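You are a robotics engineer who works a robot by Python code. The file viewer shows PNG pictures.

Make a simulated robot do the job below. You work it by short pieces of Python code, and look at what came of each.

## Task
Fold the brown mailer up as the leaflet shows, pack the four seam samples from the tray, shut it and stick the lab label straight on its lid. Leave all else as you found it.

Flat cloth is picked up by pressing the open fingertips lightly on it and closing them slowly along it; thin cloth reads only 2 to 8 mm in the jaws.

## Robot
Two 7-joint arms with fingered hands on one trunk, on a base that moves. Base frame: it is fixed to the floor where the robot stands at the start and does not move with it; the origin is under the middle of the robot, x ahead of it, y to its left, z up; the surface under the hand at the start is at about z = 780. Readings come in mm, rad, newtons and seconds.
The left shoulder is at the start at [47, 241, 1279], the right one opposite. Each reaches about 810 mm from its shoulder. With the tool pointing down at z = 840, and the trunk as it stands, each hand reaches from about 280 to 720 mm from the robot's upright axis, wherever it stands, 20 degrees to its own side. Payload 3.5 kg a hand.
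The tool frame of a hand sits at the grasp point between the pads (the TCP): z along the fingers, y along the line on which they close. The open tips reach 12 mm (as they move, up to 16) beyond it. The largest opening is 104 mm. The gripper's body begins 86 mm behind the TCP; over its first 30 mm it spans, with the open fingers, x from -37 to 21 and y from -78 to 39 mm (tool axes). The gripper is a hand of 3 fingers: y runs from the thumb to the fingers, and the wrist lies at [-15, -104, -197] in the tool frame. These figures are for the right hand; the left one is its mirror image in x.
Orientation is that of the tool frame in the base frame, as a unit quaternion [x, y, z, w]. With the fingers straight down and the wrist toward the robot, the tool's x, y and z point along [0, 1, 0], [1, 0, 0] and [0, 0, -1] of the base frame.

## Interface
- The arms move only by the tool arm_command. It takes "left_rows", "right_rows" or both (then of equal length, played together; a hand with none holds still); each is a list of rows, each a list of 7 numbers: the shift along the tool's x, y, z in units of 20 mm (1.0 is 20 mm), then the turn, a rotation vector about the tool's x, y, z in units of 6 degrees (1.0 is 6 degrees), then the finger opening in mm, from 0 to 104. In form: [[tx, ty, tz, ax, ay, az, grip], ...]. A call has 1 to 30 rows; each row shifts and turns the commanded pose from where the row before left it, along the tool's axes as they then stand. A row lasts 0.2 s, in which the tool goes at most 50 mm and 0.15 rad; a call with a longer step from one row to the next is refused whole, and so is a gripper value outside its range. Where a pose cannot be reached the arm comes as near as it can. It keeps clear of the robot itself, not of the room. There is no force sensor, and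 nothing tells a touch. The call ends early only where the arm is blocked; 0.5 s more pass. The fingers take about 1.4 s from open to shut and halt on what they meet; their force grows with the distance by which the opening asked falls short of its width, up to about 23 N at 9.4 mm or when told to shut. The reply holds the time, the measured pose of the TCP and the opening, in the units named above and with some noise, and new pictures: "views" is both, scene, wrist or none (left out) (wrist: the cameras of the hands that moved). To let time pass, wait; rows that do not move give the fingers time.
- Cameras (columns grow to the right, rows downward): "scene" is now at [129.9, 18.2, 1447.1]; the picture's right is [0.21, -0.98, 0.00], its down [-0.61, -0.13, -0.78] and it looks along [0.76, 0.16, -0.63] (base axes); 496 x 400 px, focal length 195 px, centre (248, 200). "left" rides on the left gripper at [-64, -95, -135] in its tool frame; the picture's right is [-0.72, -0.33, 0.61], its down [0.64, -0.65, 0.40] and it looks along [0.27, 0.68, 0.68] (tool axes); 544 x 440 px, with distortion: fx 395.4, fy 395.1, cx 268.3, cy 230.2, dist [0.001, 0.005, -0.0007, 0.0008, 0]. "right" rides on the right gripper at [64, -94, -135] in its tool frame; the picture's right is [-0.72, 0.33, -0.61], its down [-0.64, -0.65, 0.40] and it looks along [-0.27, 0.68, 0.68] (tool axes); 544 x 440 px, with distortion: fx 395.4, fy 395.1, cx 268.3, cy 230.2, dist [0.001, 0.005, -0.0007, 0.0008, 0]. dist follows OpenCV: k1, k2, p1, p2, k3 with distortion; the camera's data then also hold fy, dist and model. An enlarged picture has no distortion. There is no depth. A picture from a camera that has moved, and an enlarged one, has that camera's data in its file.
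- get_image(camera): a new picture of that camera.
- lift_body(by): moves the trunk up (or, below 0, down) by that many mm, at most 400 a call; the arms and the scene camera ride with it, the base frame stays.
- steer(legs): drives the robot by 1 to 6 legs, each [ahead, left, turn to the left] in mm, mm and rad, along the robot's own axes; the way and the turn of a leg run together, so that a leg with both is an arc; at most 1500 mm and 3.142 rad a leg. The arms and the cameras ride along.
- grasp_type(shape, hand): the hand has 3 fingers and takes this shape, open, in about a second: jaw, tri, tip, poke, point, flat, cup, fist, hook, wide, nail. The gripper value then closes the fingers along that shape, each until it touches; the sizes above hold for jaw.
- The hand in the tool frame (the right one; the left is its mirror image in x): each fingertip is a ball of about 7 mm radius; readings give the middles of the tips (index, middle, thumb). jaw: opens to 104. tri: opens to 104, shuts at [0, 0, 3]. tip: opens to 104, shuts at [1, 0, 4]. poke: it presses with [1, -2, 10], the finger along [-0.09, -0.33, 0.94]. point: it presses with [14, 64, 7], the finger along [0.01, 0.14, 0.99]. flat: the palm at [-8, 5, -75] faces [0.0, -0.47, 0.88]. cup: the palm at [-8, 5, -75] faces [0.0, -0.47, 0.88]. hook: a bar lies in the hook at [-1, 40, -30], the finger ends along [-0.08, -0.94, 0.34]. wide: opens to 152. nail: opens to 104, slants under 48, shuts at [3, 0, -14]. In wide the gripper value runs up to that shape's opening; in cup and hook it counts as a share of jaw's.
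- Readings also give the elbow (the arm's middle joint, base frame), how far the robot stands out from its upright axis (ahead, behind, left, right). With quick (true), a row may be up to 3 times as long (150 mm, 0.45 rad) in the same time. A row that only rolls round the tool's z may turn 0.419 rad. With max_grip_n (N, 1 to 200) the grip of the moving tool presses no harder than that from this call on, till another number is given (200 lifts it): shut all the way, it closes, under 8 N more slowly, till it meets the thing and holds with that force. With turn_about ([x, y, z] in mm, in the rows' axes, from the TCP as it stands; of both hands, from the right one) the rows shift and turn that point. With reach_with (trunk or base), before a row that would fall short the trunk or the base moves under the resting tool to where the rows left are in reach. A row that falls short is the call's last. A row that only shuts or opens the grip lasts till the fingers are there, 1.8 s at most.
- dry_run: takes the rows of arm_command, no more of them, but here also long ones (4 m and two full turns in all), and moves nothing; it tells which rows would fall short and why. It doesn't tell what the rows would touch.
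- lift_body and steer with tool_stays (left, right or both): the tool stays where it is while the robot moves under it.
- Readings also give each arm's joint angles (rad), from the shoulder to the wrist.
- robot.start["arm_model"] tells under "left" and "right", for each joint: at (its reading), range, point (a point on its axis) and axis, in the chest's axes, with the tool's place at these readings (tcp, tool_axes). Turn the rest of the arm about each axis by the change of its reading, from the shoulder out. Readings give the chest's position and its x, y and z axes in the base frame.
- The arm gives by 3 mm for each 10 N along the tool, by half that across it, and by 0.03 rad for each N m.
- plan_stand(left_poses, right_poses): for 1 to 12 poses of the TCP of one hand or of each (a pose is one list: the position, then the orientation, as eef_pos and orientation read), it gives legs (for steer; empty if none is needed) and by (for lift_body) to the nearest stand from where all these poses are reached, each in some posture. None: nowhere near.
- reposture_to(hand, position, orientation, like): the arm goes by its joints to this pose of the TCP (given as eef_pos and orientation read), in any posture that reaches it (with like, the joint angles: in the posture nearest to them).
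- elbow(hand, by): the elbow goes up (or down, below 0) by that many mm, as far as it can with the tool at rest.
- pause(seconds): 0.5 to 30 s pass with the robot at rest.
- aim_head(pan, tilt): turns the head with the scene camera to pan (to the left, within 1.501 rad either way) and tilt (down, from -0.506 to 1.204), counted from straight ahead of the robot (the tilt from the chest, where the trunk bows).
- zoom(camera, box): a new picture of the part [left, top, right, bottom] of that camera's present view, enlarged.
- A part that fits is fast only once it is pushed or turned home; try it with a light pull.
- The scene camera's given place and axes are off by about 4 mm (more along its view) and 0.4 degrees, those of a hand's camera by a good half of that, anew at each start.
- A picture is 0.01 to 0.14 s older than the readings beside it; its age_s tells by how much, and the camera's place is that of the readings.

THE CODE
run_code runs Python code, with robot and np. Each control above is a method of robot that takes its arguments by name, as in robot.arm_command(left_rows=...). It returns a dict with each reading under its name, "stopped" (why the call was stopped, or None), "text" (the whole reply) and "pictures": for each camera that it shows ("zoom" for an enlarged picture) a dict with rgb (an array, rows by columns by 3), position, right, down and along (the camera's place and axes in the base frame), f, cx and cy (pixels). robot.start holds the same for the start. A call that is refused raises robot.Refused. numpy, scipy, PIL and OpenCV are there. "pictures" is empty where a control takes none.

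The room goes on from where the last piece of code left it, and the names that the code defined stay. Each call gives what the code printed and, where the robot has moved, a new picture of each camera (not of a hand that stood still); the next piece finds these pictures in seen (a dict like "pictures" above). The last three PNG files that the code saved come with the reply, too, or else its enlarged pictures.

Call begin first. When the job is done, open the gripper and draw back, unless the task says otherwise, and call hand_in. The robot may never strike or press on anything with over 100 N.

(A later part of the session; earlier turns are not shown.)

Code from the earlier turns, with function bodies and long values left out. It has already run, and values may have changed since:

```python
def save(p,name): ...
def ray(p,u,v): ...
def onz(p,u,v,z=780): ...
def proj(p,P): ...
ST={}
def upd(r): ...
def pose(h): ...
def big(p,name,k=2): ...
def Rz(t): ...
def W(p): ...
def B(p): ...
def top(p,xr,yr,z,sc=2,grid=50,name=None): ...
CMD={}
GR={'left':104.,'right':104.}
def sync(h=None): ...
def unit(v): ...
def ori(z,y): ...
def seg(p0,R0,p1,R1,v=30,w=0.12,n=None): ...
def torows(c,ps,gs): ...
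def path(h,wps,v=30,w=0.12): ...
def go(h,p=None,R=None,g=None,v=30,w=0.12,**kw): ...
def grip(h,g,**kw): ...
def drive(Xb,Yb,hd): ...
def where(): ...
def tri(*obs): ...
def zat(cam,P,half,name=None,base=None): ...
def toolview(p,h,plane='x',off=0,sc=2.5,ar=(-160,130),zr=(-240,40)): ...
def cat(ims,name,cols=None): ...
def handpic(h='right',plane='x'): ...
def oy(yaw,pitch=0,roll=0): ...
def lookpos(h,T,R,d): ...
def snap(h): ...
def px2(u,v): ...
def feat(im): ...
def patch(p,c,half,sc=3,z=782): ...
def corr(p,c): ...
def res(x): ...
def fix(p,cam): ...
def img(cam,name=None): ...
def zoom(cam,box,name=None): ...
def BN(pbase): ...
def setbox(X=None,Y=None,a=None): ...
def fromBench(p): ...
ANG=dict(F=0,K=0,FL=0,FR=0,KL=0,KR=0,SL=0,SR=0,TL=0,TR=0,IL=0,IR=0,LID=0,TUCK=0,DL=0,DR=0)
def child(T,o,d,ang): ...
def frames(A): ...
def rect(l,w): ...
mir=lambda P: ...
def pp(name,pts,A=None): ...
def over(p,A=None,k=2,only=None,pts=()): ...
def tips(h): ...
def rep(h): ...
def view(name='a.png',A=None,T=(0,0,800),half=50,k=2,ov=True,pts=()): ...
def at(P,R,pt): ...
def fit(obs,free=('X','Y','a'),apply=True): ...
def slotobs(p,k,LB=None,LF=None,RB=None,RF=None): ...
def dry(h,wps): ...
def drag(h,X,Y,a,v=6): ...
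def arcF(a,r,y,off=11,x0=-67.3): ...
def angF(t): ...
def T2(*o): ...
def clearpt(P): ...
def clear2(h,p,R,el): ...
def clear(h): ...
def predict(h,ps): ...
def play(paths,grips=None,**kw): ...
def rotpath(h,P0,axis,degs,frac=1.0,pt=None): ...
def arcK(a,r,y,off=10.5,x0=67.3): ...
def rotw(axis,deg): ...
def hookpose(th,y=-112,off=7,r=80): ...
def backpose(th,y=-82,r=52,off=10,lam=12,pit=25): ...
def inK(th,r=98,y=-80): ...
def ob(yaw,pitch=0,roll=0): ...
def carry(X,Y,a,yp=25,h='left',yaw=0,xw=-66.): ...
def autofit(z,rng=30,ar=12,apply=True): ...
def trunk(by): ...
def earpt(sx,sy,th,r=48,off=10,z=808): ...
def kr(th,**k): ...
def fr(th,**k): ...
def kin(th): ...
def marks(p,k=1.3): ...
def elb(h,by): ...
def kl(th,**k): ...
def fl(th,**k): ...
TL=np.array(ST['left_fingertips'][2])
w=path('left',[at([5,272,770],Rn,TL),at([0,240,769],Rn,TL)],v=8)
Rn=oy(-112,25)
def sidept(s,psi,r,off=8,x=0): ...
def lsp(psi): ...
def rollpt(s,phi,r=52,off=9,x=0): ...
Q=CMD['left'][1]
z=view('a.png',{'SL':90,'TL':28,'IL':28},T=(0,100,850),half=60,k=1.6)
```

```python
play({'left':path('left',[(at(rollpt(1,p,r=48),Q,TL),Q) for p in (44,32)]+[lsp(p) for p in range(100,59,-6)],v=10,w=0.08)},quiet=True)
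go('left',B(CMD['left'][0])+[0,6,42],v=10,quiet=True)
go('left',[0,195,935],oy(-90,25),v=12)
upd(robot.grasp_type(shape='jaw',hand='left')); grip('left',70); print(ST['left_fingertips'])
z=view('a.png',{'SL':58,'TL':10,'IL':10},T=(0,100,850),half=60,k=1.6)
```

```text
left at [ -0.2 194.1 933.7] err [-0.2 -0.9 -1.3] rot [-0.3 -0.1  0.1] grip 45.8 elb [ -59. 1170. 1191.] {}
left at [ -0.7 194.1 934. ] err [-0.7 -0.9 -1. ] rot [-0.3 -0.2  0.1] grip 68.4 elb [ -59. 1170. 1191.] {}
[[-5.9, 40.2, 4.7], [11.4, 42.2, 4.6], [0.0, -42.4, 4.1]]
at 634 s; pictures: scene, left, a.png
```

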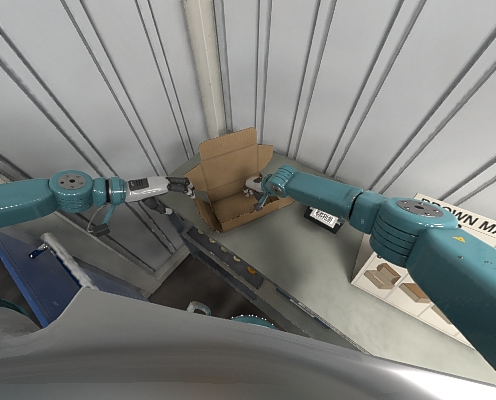

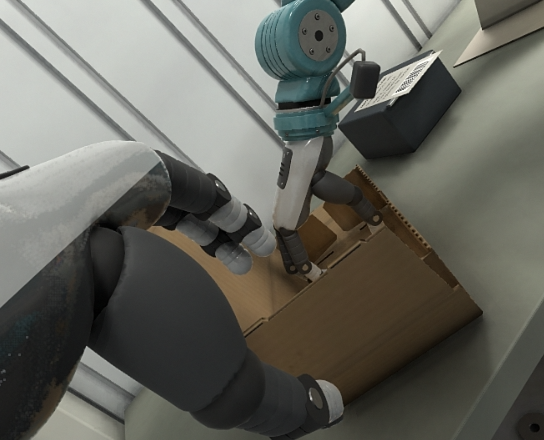

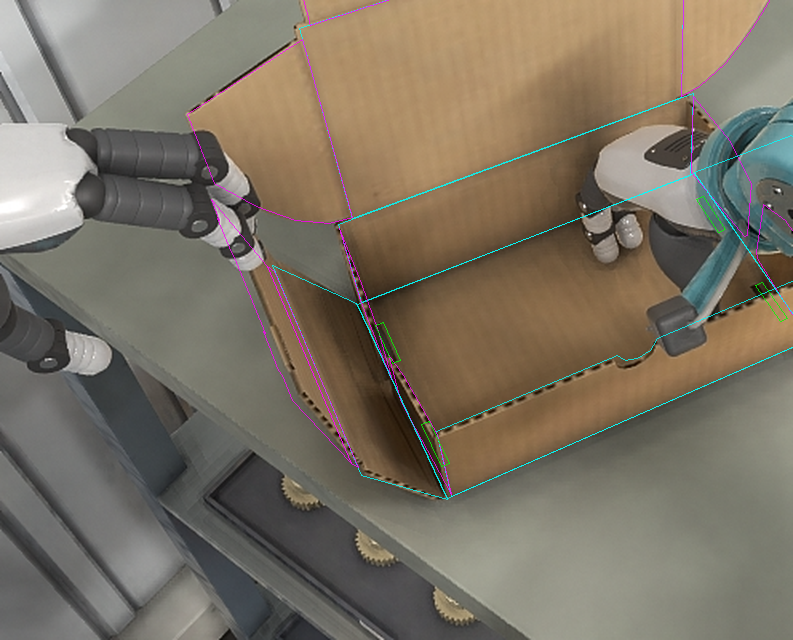

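```python
def jawpose(s,P,Q,x=0):
    "fingertips at P, thumb tip at Q (work frame points in the plane x); hand faces the box middle from end s"
    P=np.array(P,float);Q=np.array(Q,float); d=P-Q; L=np.linalg.norm(d); y=d/L
    pit=np.degrees(np.arcsin(y[2])); R=oy(-90*s,pit)
    return (at((P+Q)/2,R,[1.3*s,0,4.3]),R), max(0,L-14.5)
def thumb_for(s,P,p=30,L=83): return P+L*np.array([0,s*np.cos(np.radians(p)),-np.sin(np.radians(p))])
def rollpair(s,phi,r=52,off=8,uq=118.5):
    P=rollpt(s,phi,r=r,off=off); Q=thumb_for(s,P)
    if phi>=84: Q=np.array([0,s*(uq+max(0,(92-phi))*0.5),781+np.interp(phi,[84,90,120,150,180],[46,42,35,27,20])])
    return P,Q
def runjaw(h,s,pairs,step=7,**kw):
    ps=[];gs=[]; p,R=CMD[h]; g0=GR[h]
    for P,Q in pairs:
        (q,Rq),g=jawpose(s,P,Q); n=max(len(seg(p,R,W(q),Rq,step,0.07)),int(np.ceil(abs(g-g0)/5)))
        sg=seg(p,R,W(q),Rq,n=n); ps+=sg; gs+=list(np.linspace(g0,g,n+1)[1:]); p,R,g0=W(q),Rq,g
    return play({h:ps},{h:gs},**kw)
P0=np.array([0,178,894.])
runjaw('left',1,[(P0+[0,5,25],thumb_for(1,P0+[0,5,25])),(P0,thumb_for(1,P0))],step=10); sync('left')
prs=[(sidept(1,p,123),thumb_for(1,sidept(1,p,123))) for p in range(68,101,4)]+[rollpair(1,p) for p in range(32,81,8)]
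runjaw('left',1,prs); print(tips('left'))
z=view('b.png',{'SL':90,'TL':40,'IL':40},T=(0,90,850),half=50,k=1.6)
runjaw('left',1,[rollpair(1,p) for p in (86,92,98,104)],step=4); print(tips('left'))
z=view('a.png',{'SL':90,'TL':52,'IL':52},T=(0,90,850),half=50,k=1.6)
```

```text
left at [ -1.1 212.8 877.4] err [ 0.2 -3.3  0.4] rot [-0.2 -0.2  0. ] grip 68.8 elb [ -84. 1134. 1126.] {'cab': 20}
left at [ -3.   94.8 856.8] err [-1.7  2.2  1.9] rot [-0.2  0.1  0.1] grip 69.0 elb [   7. 1134. 1072.] {'cab': 24}
[[ -9.   57.1 875. ]
 [  8.4  56.  874.1]
 [ -3.4 131.  832.7]]
left at [ -2.   87.2 840.6] err [-0.7  0.7  2.2] rot [-0.2  0.1 -0. ] grip 59.2 elb [  41. 1155. 1096.] {}
[[ -7.9  52.6 852.2]
 [  9.6  51.7 852.1]
 [ -2.1 118.9 823.1]]
at 646 s; pictures: scene, left, b.png, a.png
```

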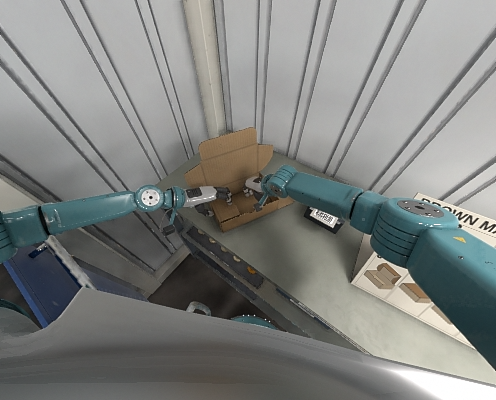

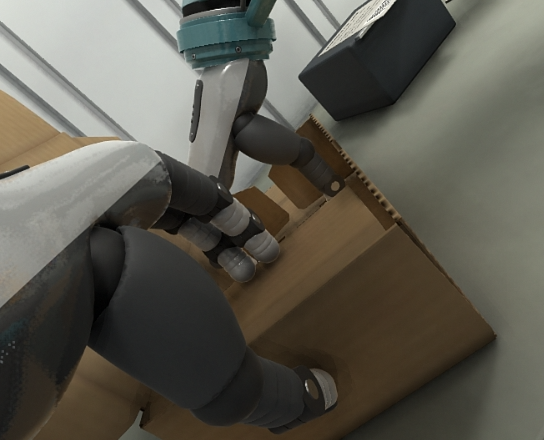

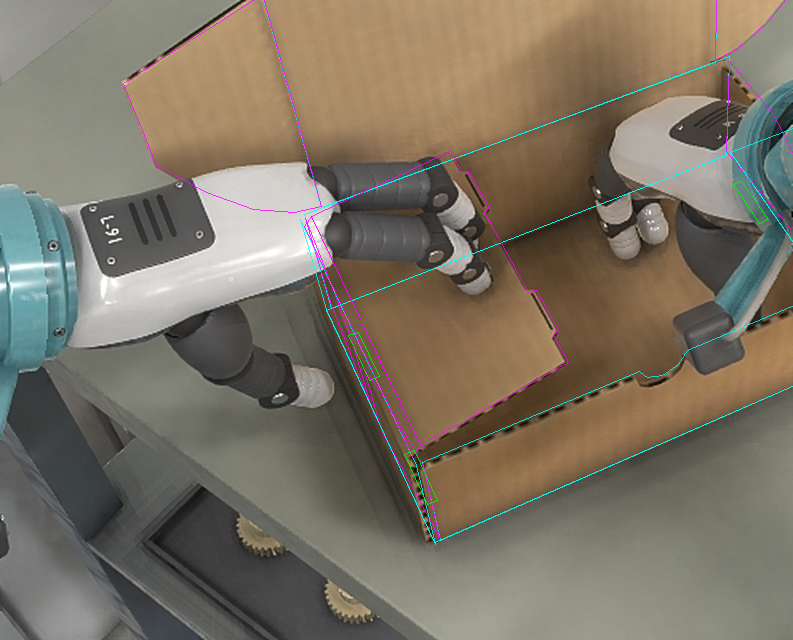

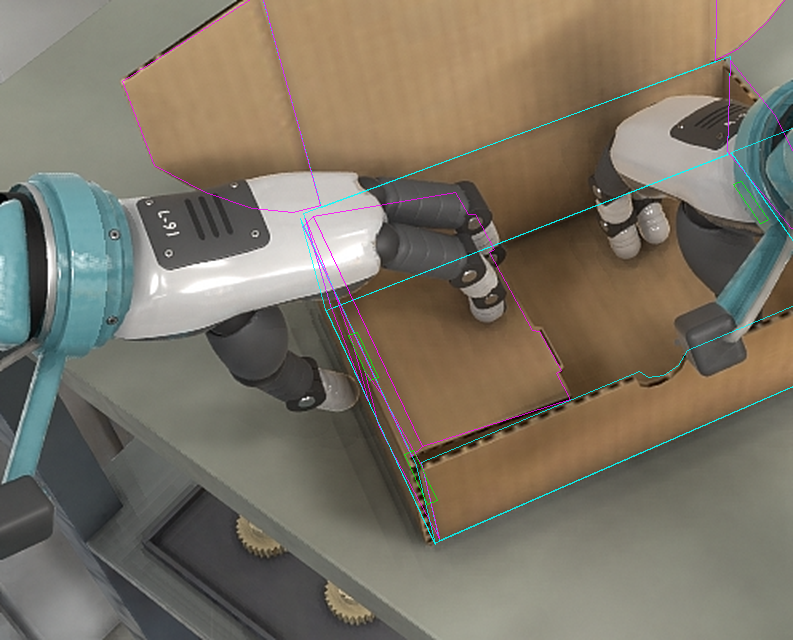

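```python
sync('left')
runjaw('left',1,[rollpair(1,p) for p in range(110,159,6)],step=4); print(tips('left'))
z=view('a.png',{'SL':90,'TL':79,'IL':79},T=(0,90,830),half=50,k=1.6)
zr=img('right'); over(zr,{'SL':90,'TL':79,'IL':79},k=1.6,only=['IL','SL','base']).save('b.png')
```

```text
left at [ -1.2  97.9 809.7] err [ 0.1  1.1 -0.7] rot [0.2 0.1 0.1] grip 29.8 elb [  92. 1153. 1107.] {}
[[ -7.5  76.5 805.1]
 [  9.2  75.4 805.8]
 [ -0.4 116.4 808. ]]
at 648 s; pictures: scene, left, a.png, b.png
```

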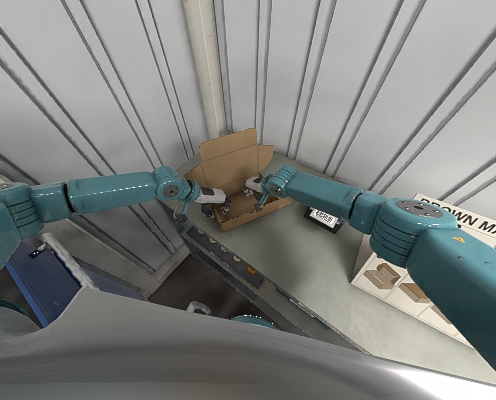

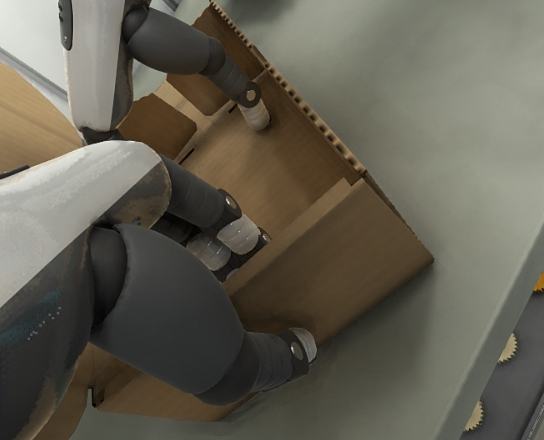

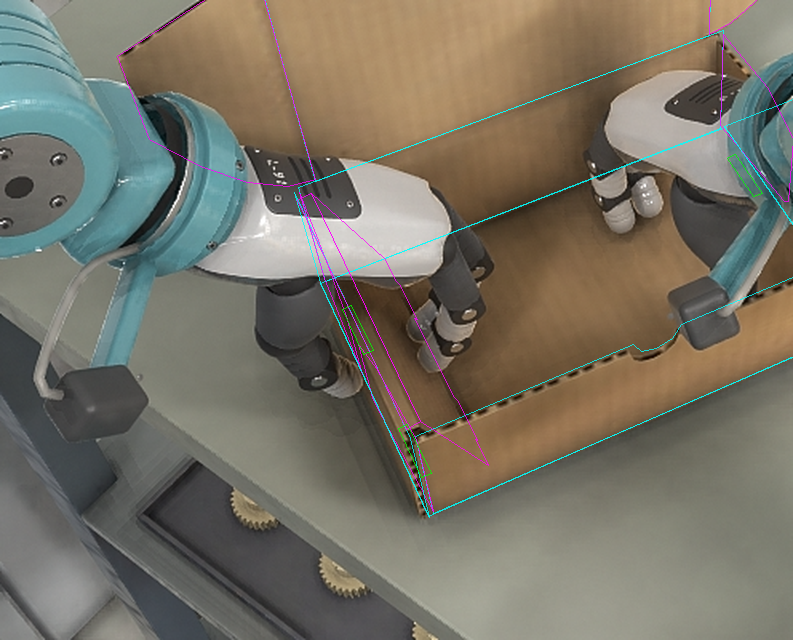

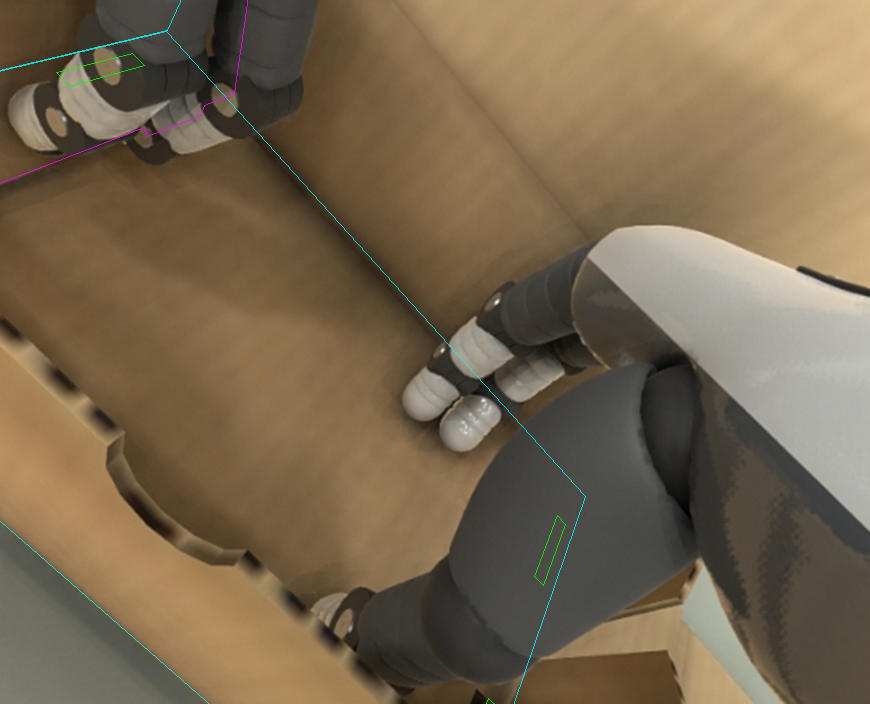

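```python
runjaw('left',1,[rollpair(1,p,uq=117.5) for p in (164,170,175,180)],step=3); print(tips('left'))
grip('left',0); print(tips('left'))
z=view('a.png',{'SL':90,'TL':90,'IL':90},T=(0,90,830),half=40,k=1.6)
zr=zoom('right',[0,0,160,130]); over(zr,{'SL':90,'TL':90,'IL':90},k=1.4,only=['IL','SL','base']).save('b.png')
```

```text
left at [ -1.7 100.2 808.9] err [-0.4 -5.1  5.1] rot [-0.9  0.4  0.4] grip 23.9 elb [ 111. 1154. 1115.] {}
[[ -7.2  82.7 804.3]
 [  9.7  81.8 803.4]
 [ -1.8 116.2 809.4]]
left at [ -0.7 100.7 808.8] err [ 0.6 -4.5  5. ] rot [-0.9  0.4  0.4] grip 23.3 elb [ 107. 1153. 1115.] {}
[[ -6.6  84.5 803.1]
 [ 10.4  83.5 803.6]
 [ -0.2 115.4 808.4]]
at 651 s; pictures: scene, left, a.png, b.png
```

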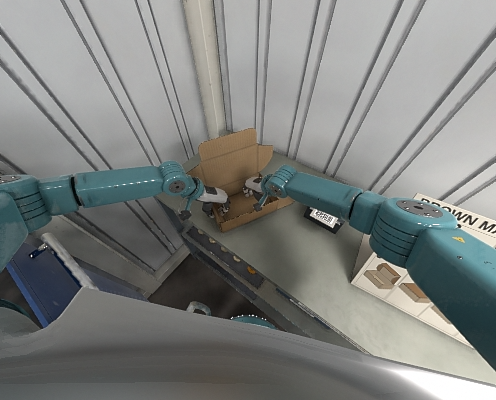

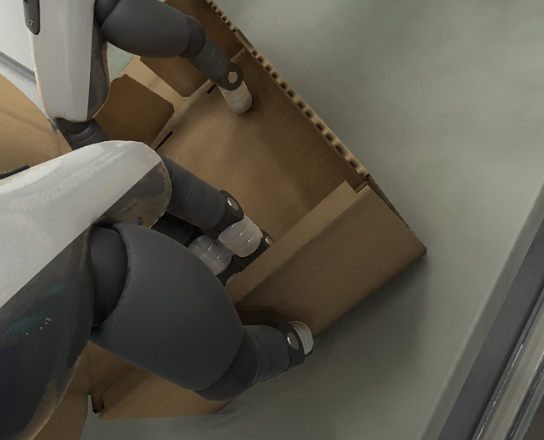

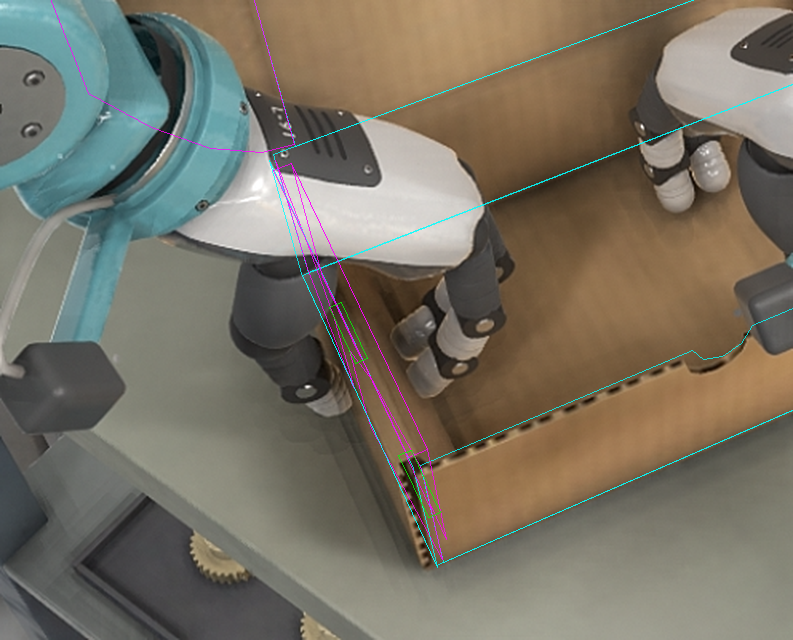

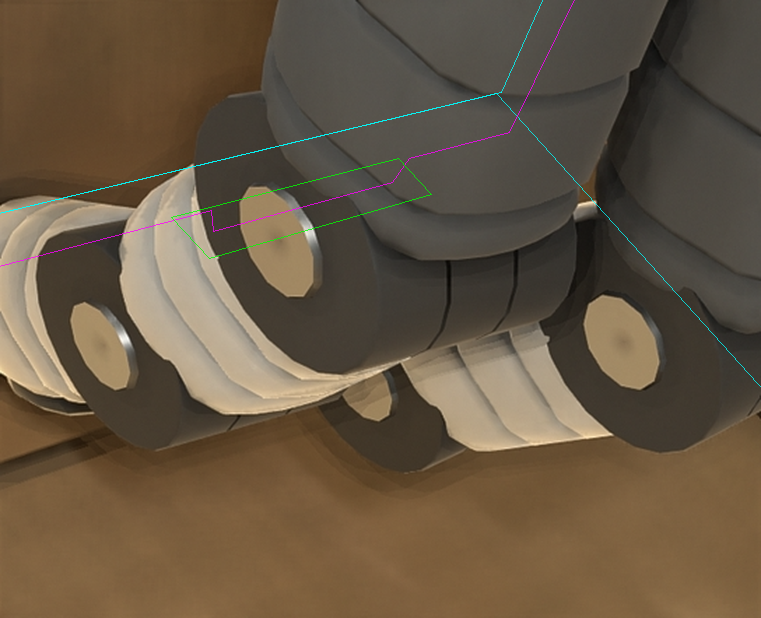

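```python
for i in range(5):
    go('left',B(CMD['left'][0])+[0,0,2],v=2,quiet=True); print(B(pose('left')[0]),B(CMD['left'][0]),ST['left_grip_width'],tips('left')[:,1:].ravel())
    if ST['left_grip_width']<14: break
z=view('a.png',{'SL':90,'TL':90,'IL':90},T=(0,90,830),half=40,k=1.6,ov=False)
```

```text
[ -0.8 105.  807.9] [ -1.3 105.2 805.8] 21.2 [ 90.4 804.9  91.3 803.6 117.7 808.6]
[ -0.3 106.8 807. ] [ -1.3 105.2 807.8] 20.3 [ 93.2 803.5  93.1 802.7 117.2 807.2]
[ -1.8 107.6 808.4] [ -1.3 105.2 809.8] 12.7 [ 97.5 804.2  96.1 804.4 115.2 809.1]
at 655 s; pictures: scene, left, a.png
```

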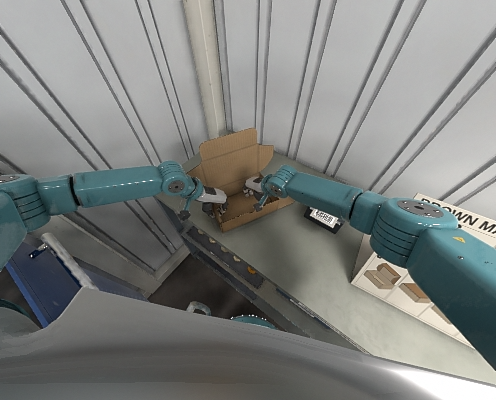

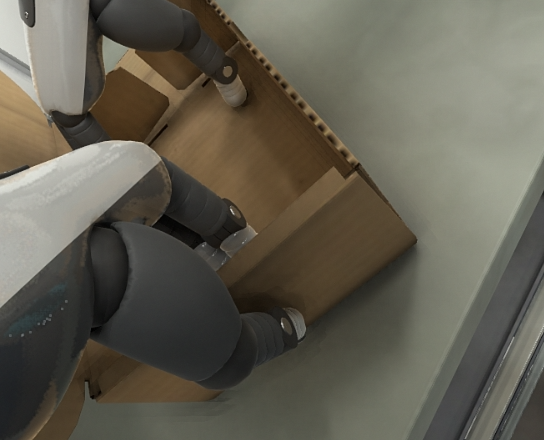

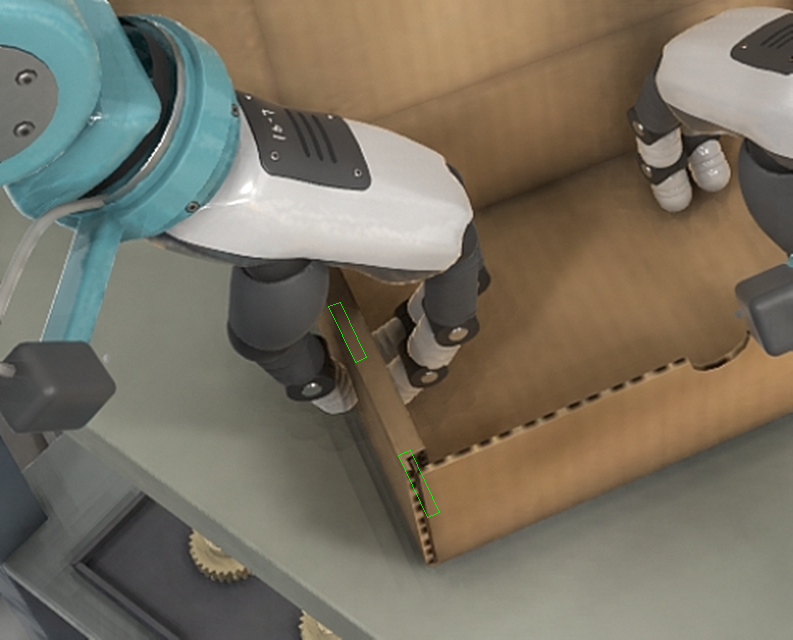

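```python
go('left',B(CMD['left'][0])+[0,1,-5],v=2); print(ST['left_grip_width'],tips('left')[:,1:].ravel())
go('left',B(CMD['left'][0])+[0,0,3],v=2,quiet=True)
for g in (16,24,34): grip('left',g,quiet=True)
print(tips('left'))
z=view('a.png',{'SL':90,'TL':90,'IL':90},T=(0,90,830),half=40,k=1.6,ov=False)
```

```text
left at [ -2.5 106.3 807.5] err [-1.2  0.1  2.7] rot [-0.1  0.2  0.4] grip 11.3 elb [ 110. 1156. 1112.] {}
11.3 [ 97.3 802.7  96.1 803.2 113.8 808.1]
[[ -7.6  83.4 801.1]
 [ 10.   82.7 800.5]
 [ -1.3 132.  809.2]]
at 659 s; pictures: scene, left, a.png
```

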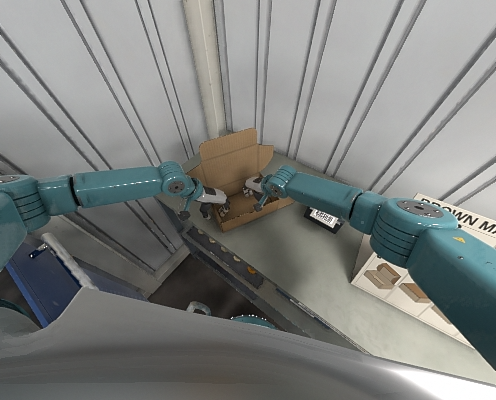

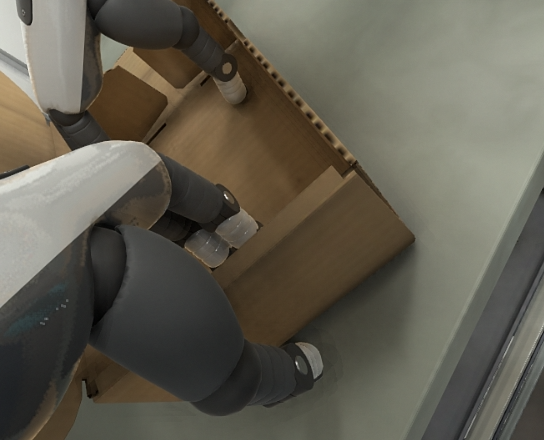

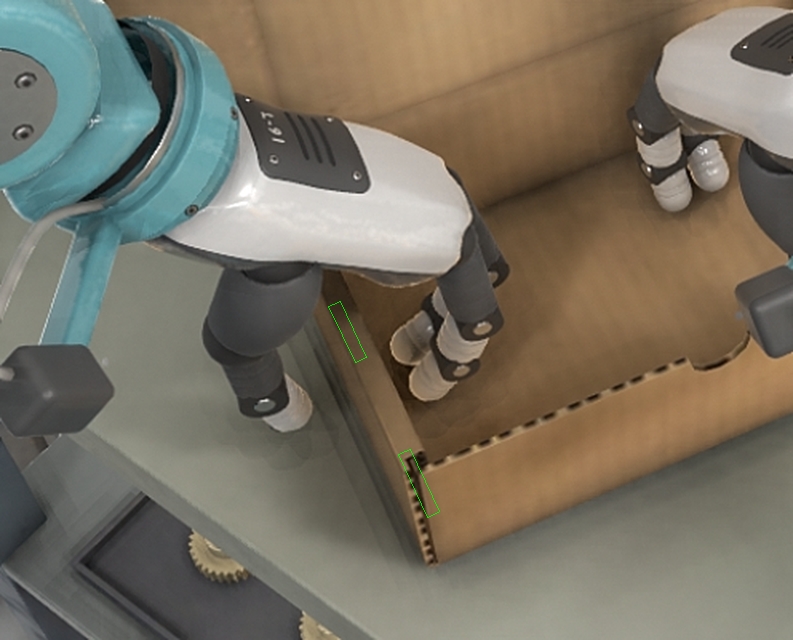

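```python
ANG.update(SL=90,TL=90,IL=90)
go('left',[-1,107,880],oy(-90,0),g=44,v=8,quiet=True)
go('left',[-20,200,900],v=15)
go('right',[-3,-45,805],v=4,quiet=True); sync('right')
go('right',[-10,-45,870],v=12,quiet=True)
go('right',[-20,-25,870],oy(35,0),v=12)
zr=img('right'); a=zat('right',(0,100,800),110,base=zr); over(a,only=[],k=1.8).save('b.png')
z=view('a.png',T=(0,40,830),half=70,k=1.6)
```

```text
left at [-20.7 201.7 900.2] err [-0.7  1.7  0.2] rot [-0.   0.1  0.1] grip 41.6 elb [ -10. 1182. 1188.] {}
right at [-20.8 -23.2 869.4] err [-0.8  1.8 -0.6] rot [-0.4 -0.  -0.3] grip 60.0 elb [ 506.  575. 1127.] {}
at 668 s; pictures: scene, right, left, b.png, a.png
```

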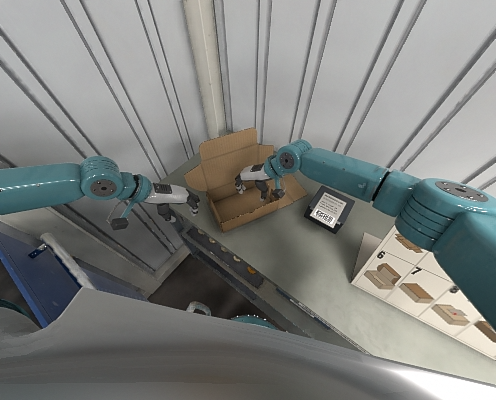

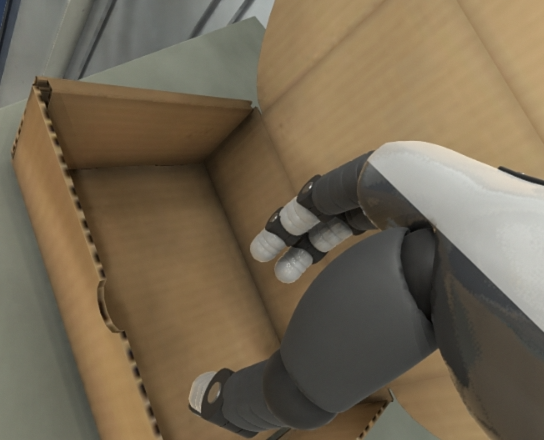

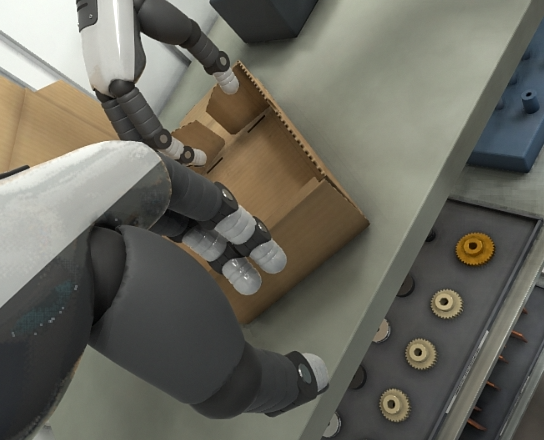

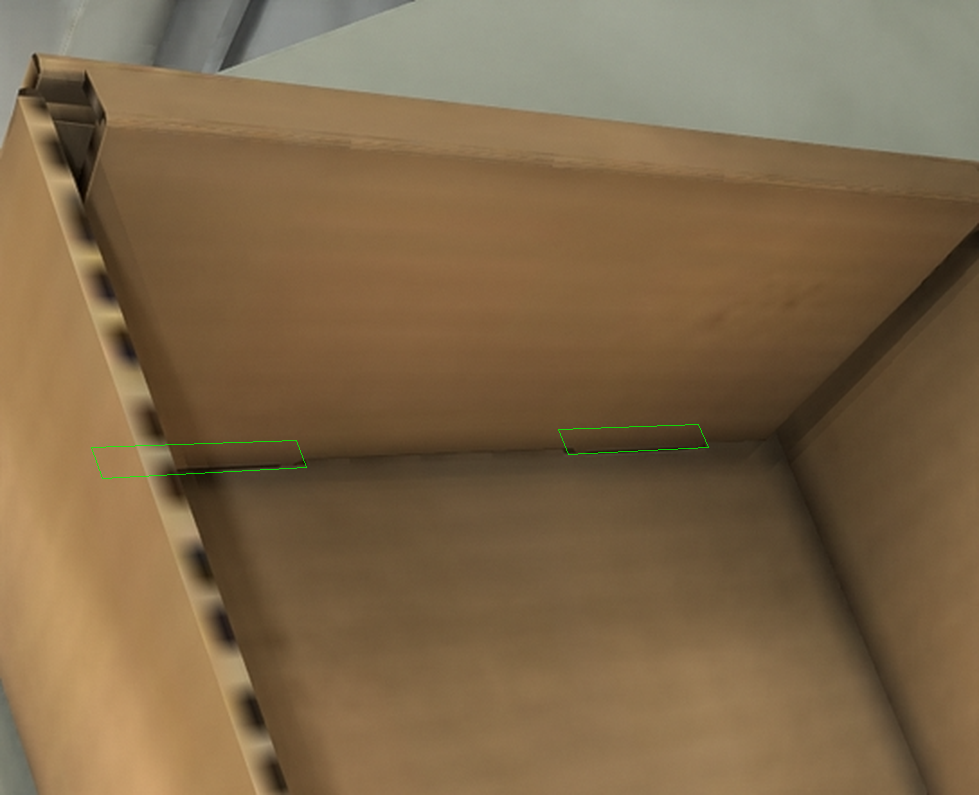

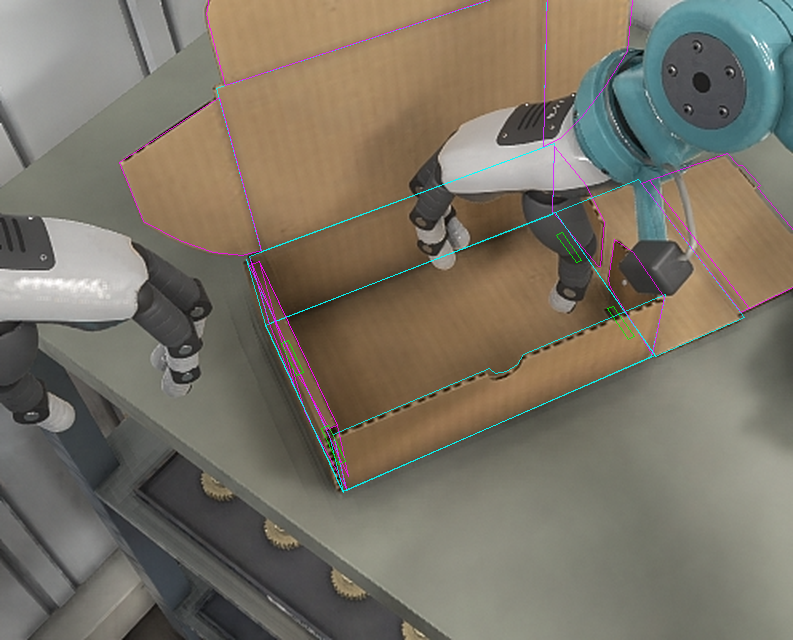

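```python
go('right',[-90,-60,900],oy(10),v=15,quiet=True)
go('right',fromBench([470,700,900]),ob(60,0),v=20)
z=view(None,T=(0,0,830),half=70); autofit(z,rng=8,ar=2,apply=False)
go('left',[-74,60,900],oy(-30),v=15,quiet=True)
go('left',[-72,25,895],oy(0),g=44,v=15,quiet=True); sync('left')
go('left',[-68,25,865],v=10,quiet=True); go('left',[-66.5,25,834],v=8,quiet=True); grip('left',0); print(tips('left'))
go('left',[-66.5,25,838],v=4,quiet=True)
drag('left',485,1022,52,v=6); drag('left',472,1030,25,v=6); drag('left',462,1025,-5,v=6); drag('left',438,1002,-23,v=6)
go('left',[-66.5,25,833.5],v=3,quiet=True); grip('left',40,quiet=True)
go('left',[-70,25,885],v=10)
z=view(None,T=(0,0,850),half=85); autofit(z,rng=15,ar=8); over(z).save('a.png')
```

```text
right at [-263.9  -80.6  898.5] err [ 2.1  1.2 -1.5] rot [-0.2  0.3 -0.4] grip 59.9 elb [ 509.  335. 1138.] {}
autofit d -1.5 2.0 1.0 [-0.1, 0.35, 0.18, 0.14] {'X': 516.7, 'Y': 974.3, 'a': 63.2}
left at [-64.9  24.3 832.7] err [ 1.6 -0.7 -1.3] rot [-0.3 -0.2 -0.2] grip 0.0 elb [ 214. 1049. 1044.] {}
[[-61.8  14.2 828.6]
 [-59.9  35.3 830.3]
 [-73.8  24.2 829.8]]
left at [-65.7  24.6 836. ] err [ 0.8 -0.4 -2. ] rot [-0.4 -0.2  0. ] grip 0.0 elb [ 154. 1113. 1070.] {}
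left at [-67.5  25.2 838.8] err [-1.   0.2  0.8] rot [-0.5  0.1 -0.4] grip 0.0 elb [  89. 1160. 1110.] {}
left at [-67.5  25.7 838.7] err [-1.   0.7  0.7] rot [-0.6  0.3 -0.2] grip 0.0 elb [  64. 1180. 1161.] {}
left at [-67.6  25.5 837.8] err [-1.1  0.5 -0.2] rot [-0.3  0.5 -0.3] grip 0.0 elb [  73. 1187. 1185.] {}
left at [-71.2  23.7 885.2] err [-1.2 -1.3  0.2] rot [-0.2  0.5 -0.3] grip 41.4 elb [  53. 1189. 1204.] {}
autofit d 8.0 -10.0 -0.8 [0.16, -0.05, 0.03, 0.11] {'X': 441.3, 'Y': 989.6, 'a': -23.8}
at 697 s; pictures: scene, right, left, a.png
```

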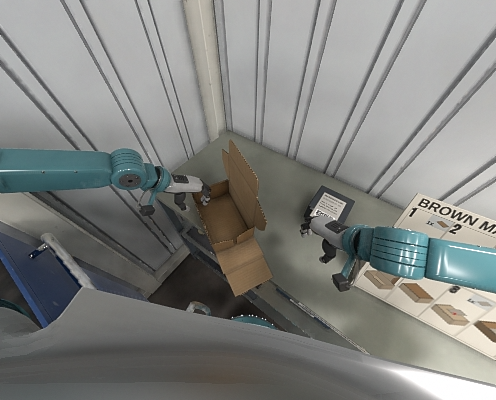

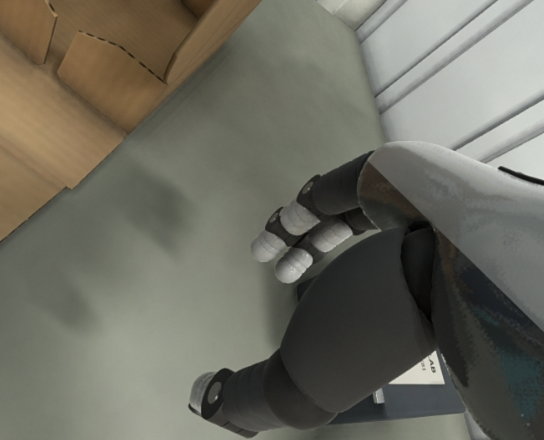

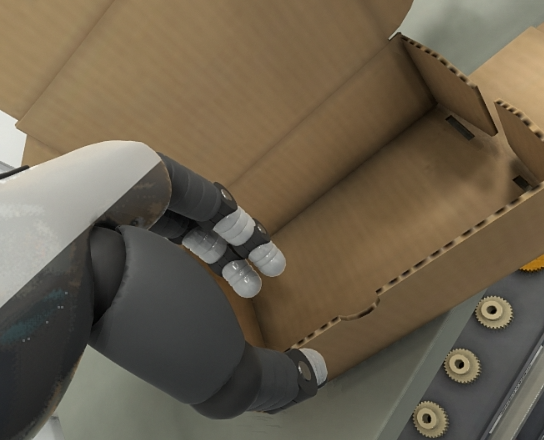

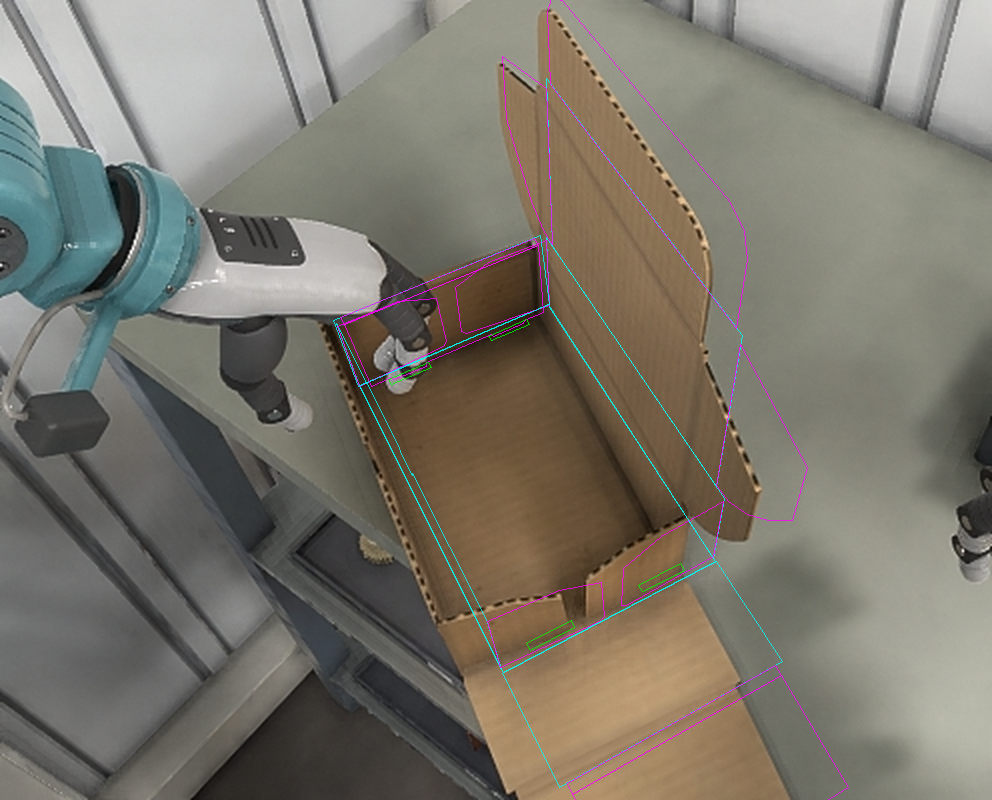

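```python
zl=img('left')
fit([(z,2,440,622,'F',(68,106)),(z,2,686,518,'K',(68,-106)),(z,2,466,678,'base',(-68,-108.5)),(z,2,690,586,'base',(68,-108.5)),(z,2,323,325,'F',(68,-106)),(z,2,501,66,'DL',(59,-103)),(z,2,759,490,'DR',(59,103))]+slotobs(zl,1,RB=(459,127)),free=('X','Y','a','K'))
go('left',[-8,42,890],oy(-8),g=60,v=15,quiet=True); sync('left')
go('left',[-3,42,803],v=10,quiet=True); go('left',[-3,42,790.5],v=3); print(tips('left'))
z=view('a.png',T=(0,-40,850),half=85)
print(BN(W([-30,-238,770])),BN(W([0,-238,770])))
```

```text
{'X': np.float64(430.4), 'Y': np.float64(997.9), 'a': np.float64(-27.7), 'K': np.float64(87.3)} res [ 2.  3.  5. -0. -4.  1. -4. -7. -0. -6. -3. -5.  2.  6.  4. -2.]
left at [ -1.8  42.7 794.3] err [1.2 0.7 3.8] rot [-0.6  0.1 -0.1] grip 60.0 elb [ 147. 1157. 1150.] {}
[[ 33.   32.7 790.4]
 [ 36.2  48.8 790.9]
 [-39.2  47.2 791.3]]
[293.3 801.1 770. ] [319.9 787.2 770. ]
at 702 s; pictures: scene, left, a.png
```

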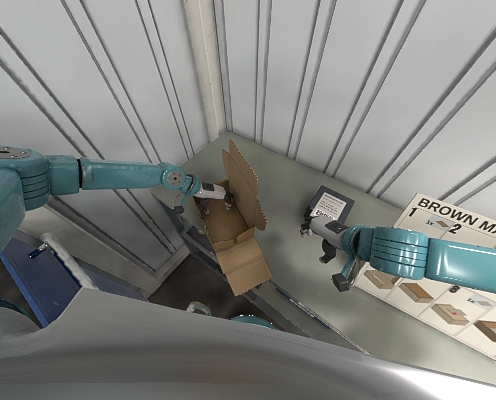

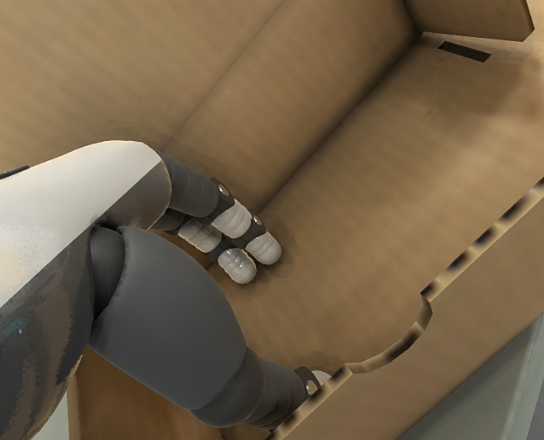

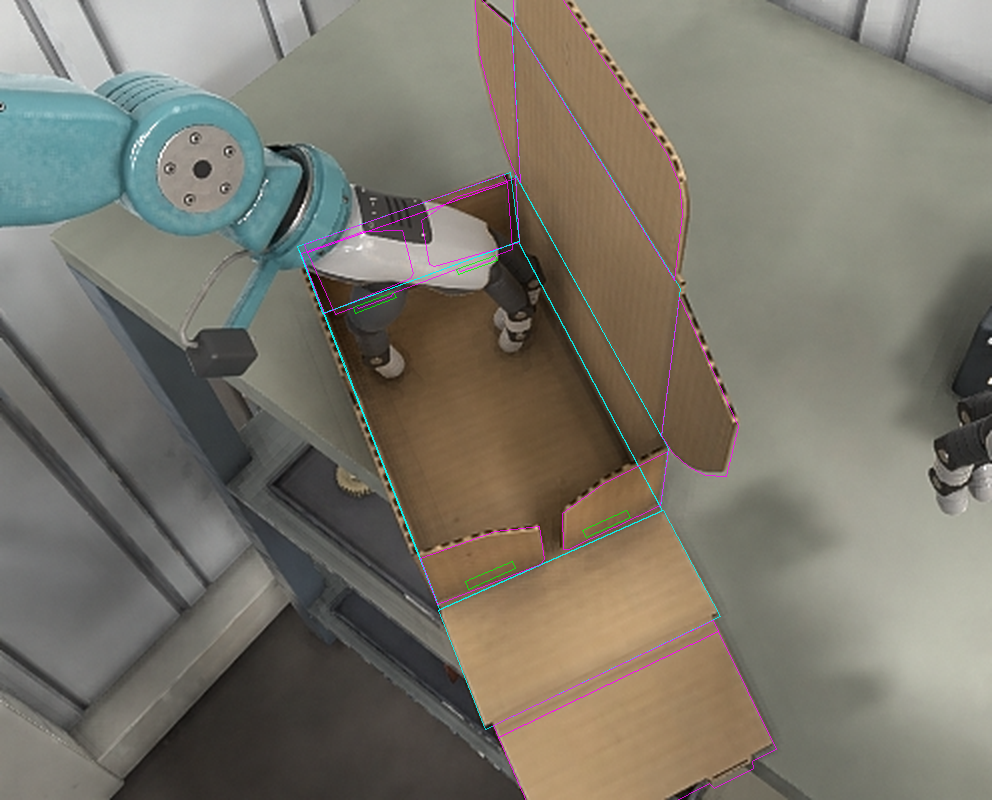

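```python
upd(robot.grasp_type(shape='nail',hand='right')); grip('right',46,quiet=True); TR=np.array(ST['right_fingertips'][2]); print(TR)
def rsp(psi):
    f=np.clip(psi/60,0,1); Q=oy(np.interp(psi,[0,40,80,100],[120,116,100,92]),25+6*f); return (at(sidept(-1,psi,130-9*f),Q,TR),Q)
Rn=oy(120,25)
wps=[(at([10,-272,830],Rn,TR),Rn),(at([10,-268,770.5],Rn,TR),Rn),(at([0,-239,770],Rn,TR),Rn)]+[rsp(p) for p in range(10,101,10)]
dry('right',wps)
for yw in (90,105,115):
    P0=np.array([0,-178,894.]); (q,R_),g=jawpose(-1,P0,thumb_for(-1,P0)); R2_=rotw([0,0,1],yw-90)*R_
    dry('right',[(at(P0,R2_,[-2,41,4.5]),R2_)])
```

```text
[  0.9 -30.7 -14.5]
every row is in reach
right hand would fall short: row 1 (row 1: the arm would meet the robot's body; short by 91.0 mm and 0.279 rad; the last pose is in reach with the trunk moved by 50.0 mm; with reach_with the robot looks for a place from which the rows are in reach)
every row is in reach
every row is in reach
at 705 s; pictures: scene, right
```

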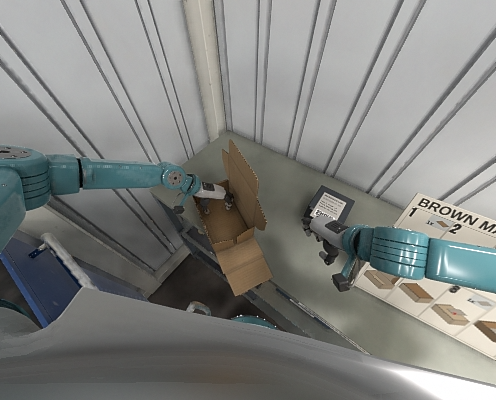

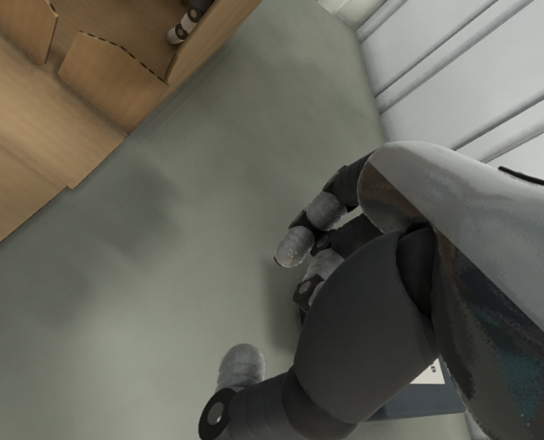

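```python
go('right',at([10,-272,840],Rn,TR),Rn,v=15); sync('right')
go('right',at([8,-269,770.5],Rn,TR),v=8); sync('right'); print(tips('right'))
go('right',at([0,-238,770],Rn,TR),v=5); print(tips('right'))
play({'right':path('right',[rsp(p) for p in range(0,57,4)],v=9,w=0.08)})
z=view('a.png',{'SR':50,'TR':8,'IR':8},T=(0,-100,830),half=70,k=1.6)
```

```text
right at [  -8.7 -242.3  840.2] err [-2.5 -0.2  0.4] rot [-0.2  0.2  0. ] grip 43.8 elb [ 454.  364. 1036.] {}
right at [  -5.6 -238.9  769.8] err [ 2.6  0.3 -0.5] rot [-0.  -0.   0.1] grip 43.8 elb [ 422.  367. 1008.] {}
[[ -16.9 -220.5  796.5]
 [  14.2 -255.   810.2]
 [  10.5 -268.7  769.8]]
right at [ -16.1 -208.3  768.4] err [ 0.1 -0.1 -1.4] rot [ 0.2  0.2 -0.1] grip 43.8 elb [ 429.  400. 1003.] {}
[[ -27.3 -189.9  795. ]
 [   3.9 -224.2  808.9]
 [   0.2 -238.1  768.6]]
right at [ -11.8 -152.5  880. ] err [-1.3 -1.5 -0.5] rot [-0.2 -0.3  0. ] grip 44.1 elb [ 449.  425. 1018.] {}
at 717 s; pictures: scene, right, a.png
```

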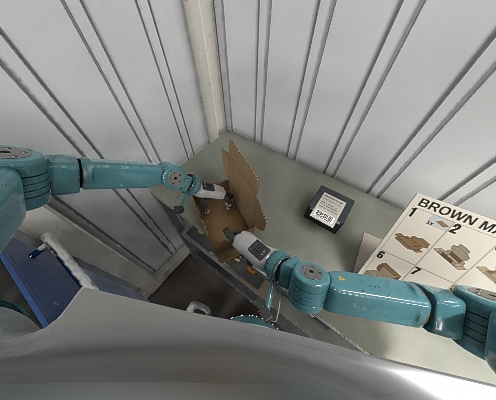

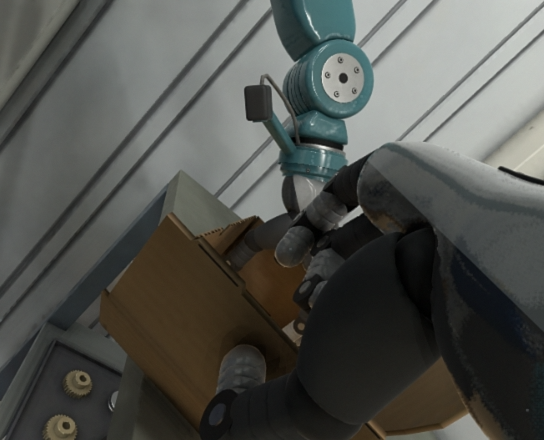

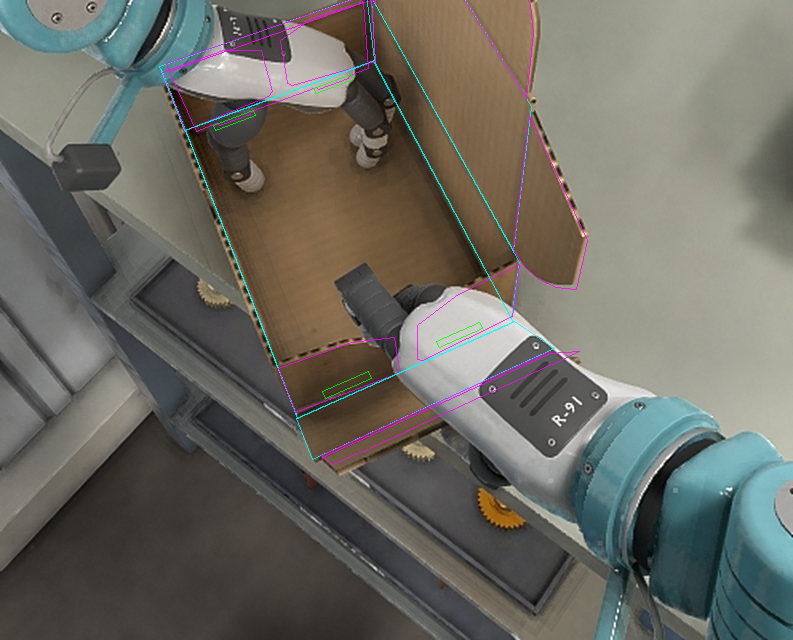

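```python
play({'right':path('right',[rsp(p) for p in range(60,101,4)],v=9,w=0.08)})
Q=CMD['right'][1]
play({'right':path('right',[(at(rollpt(-1,p,r=48),Q,TR),Q) for p in (32,40,48,56)],v=6,w=0.08)})
z=view('b.png',{'SR':90,'TR':28,'IR':28},T=(0,-70,850),half=60,k=1.6)
play({'right':path('right',[(at(rollpt(-1,p,r=48),Q,TR),Q) for p in (44,32)]+[rsp(p) for p in range(100,59,-6)],v=10,w=0.08)},quiet=True)
go('right',B(CMD['right'][0])+[0,-6,42],v=10,quiet=True)
go('right',[35,-200,935],oy(118,25),v=12)
upd(robot.grasp_type(shape='jaw',hand='right')); grip('right',70); print(ST['right_fingertips'])
z=view('a.png',{'SR':58,'TR':12,'IR':12},T=(0,-70,850),half=60,k=1.6)
```

```text
right at [ -2.2 -61.8 905.7] err [-1.9 -0.2  0.8] rot [-0.  -0.  -0.4] grip 45.7 elb [ 434.  504. 1007.] {}
right at [ -0.8 -38.3 894.2] err [-0.5 -1.4  0.8] rot [ 0.1  0.  -0.4] grip 45.1 elb [ 430.  520. 1008.] {}
right at [  34.5 -200.7  935.5] err [-0.5 -0.7  0.5] rot [-0.1  0.1  0.1] grip 44.1 elb [ 506.  376. 1099.] {}
right at [  34.7 -200.4  935.9] err [-0.3 -0.4  0.9] rot [-0.   0.1  0.2] grip 72.7 elb [ 507.  377. 1097.] {}
[[6.4, 41.6, 4.9], [-10.9, 42.7, 4.1], [-0.3, -42.4, 3.8]]
at 731 s; pictures: scene, right, b.png, a.png
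```

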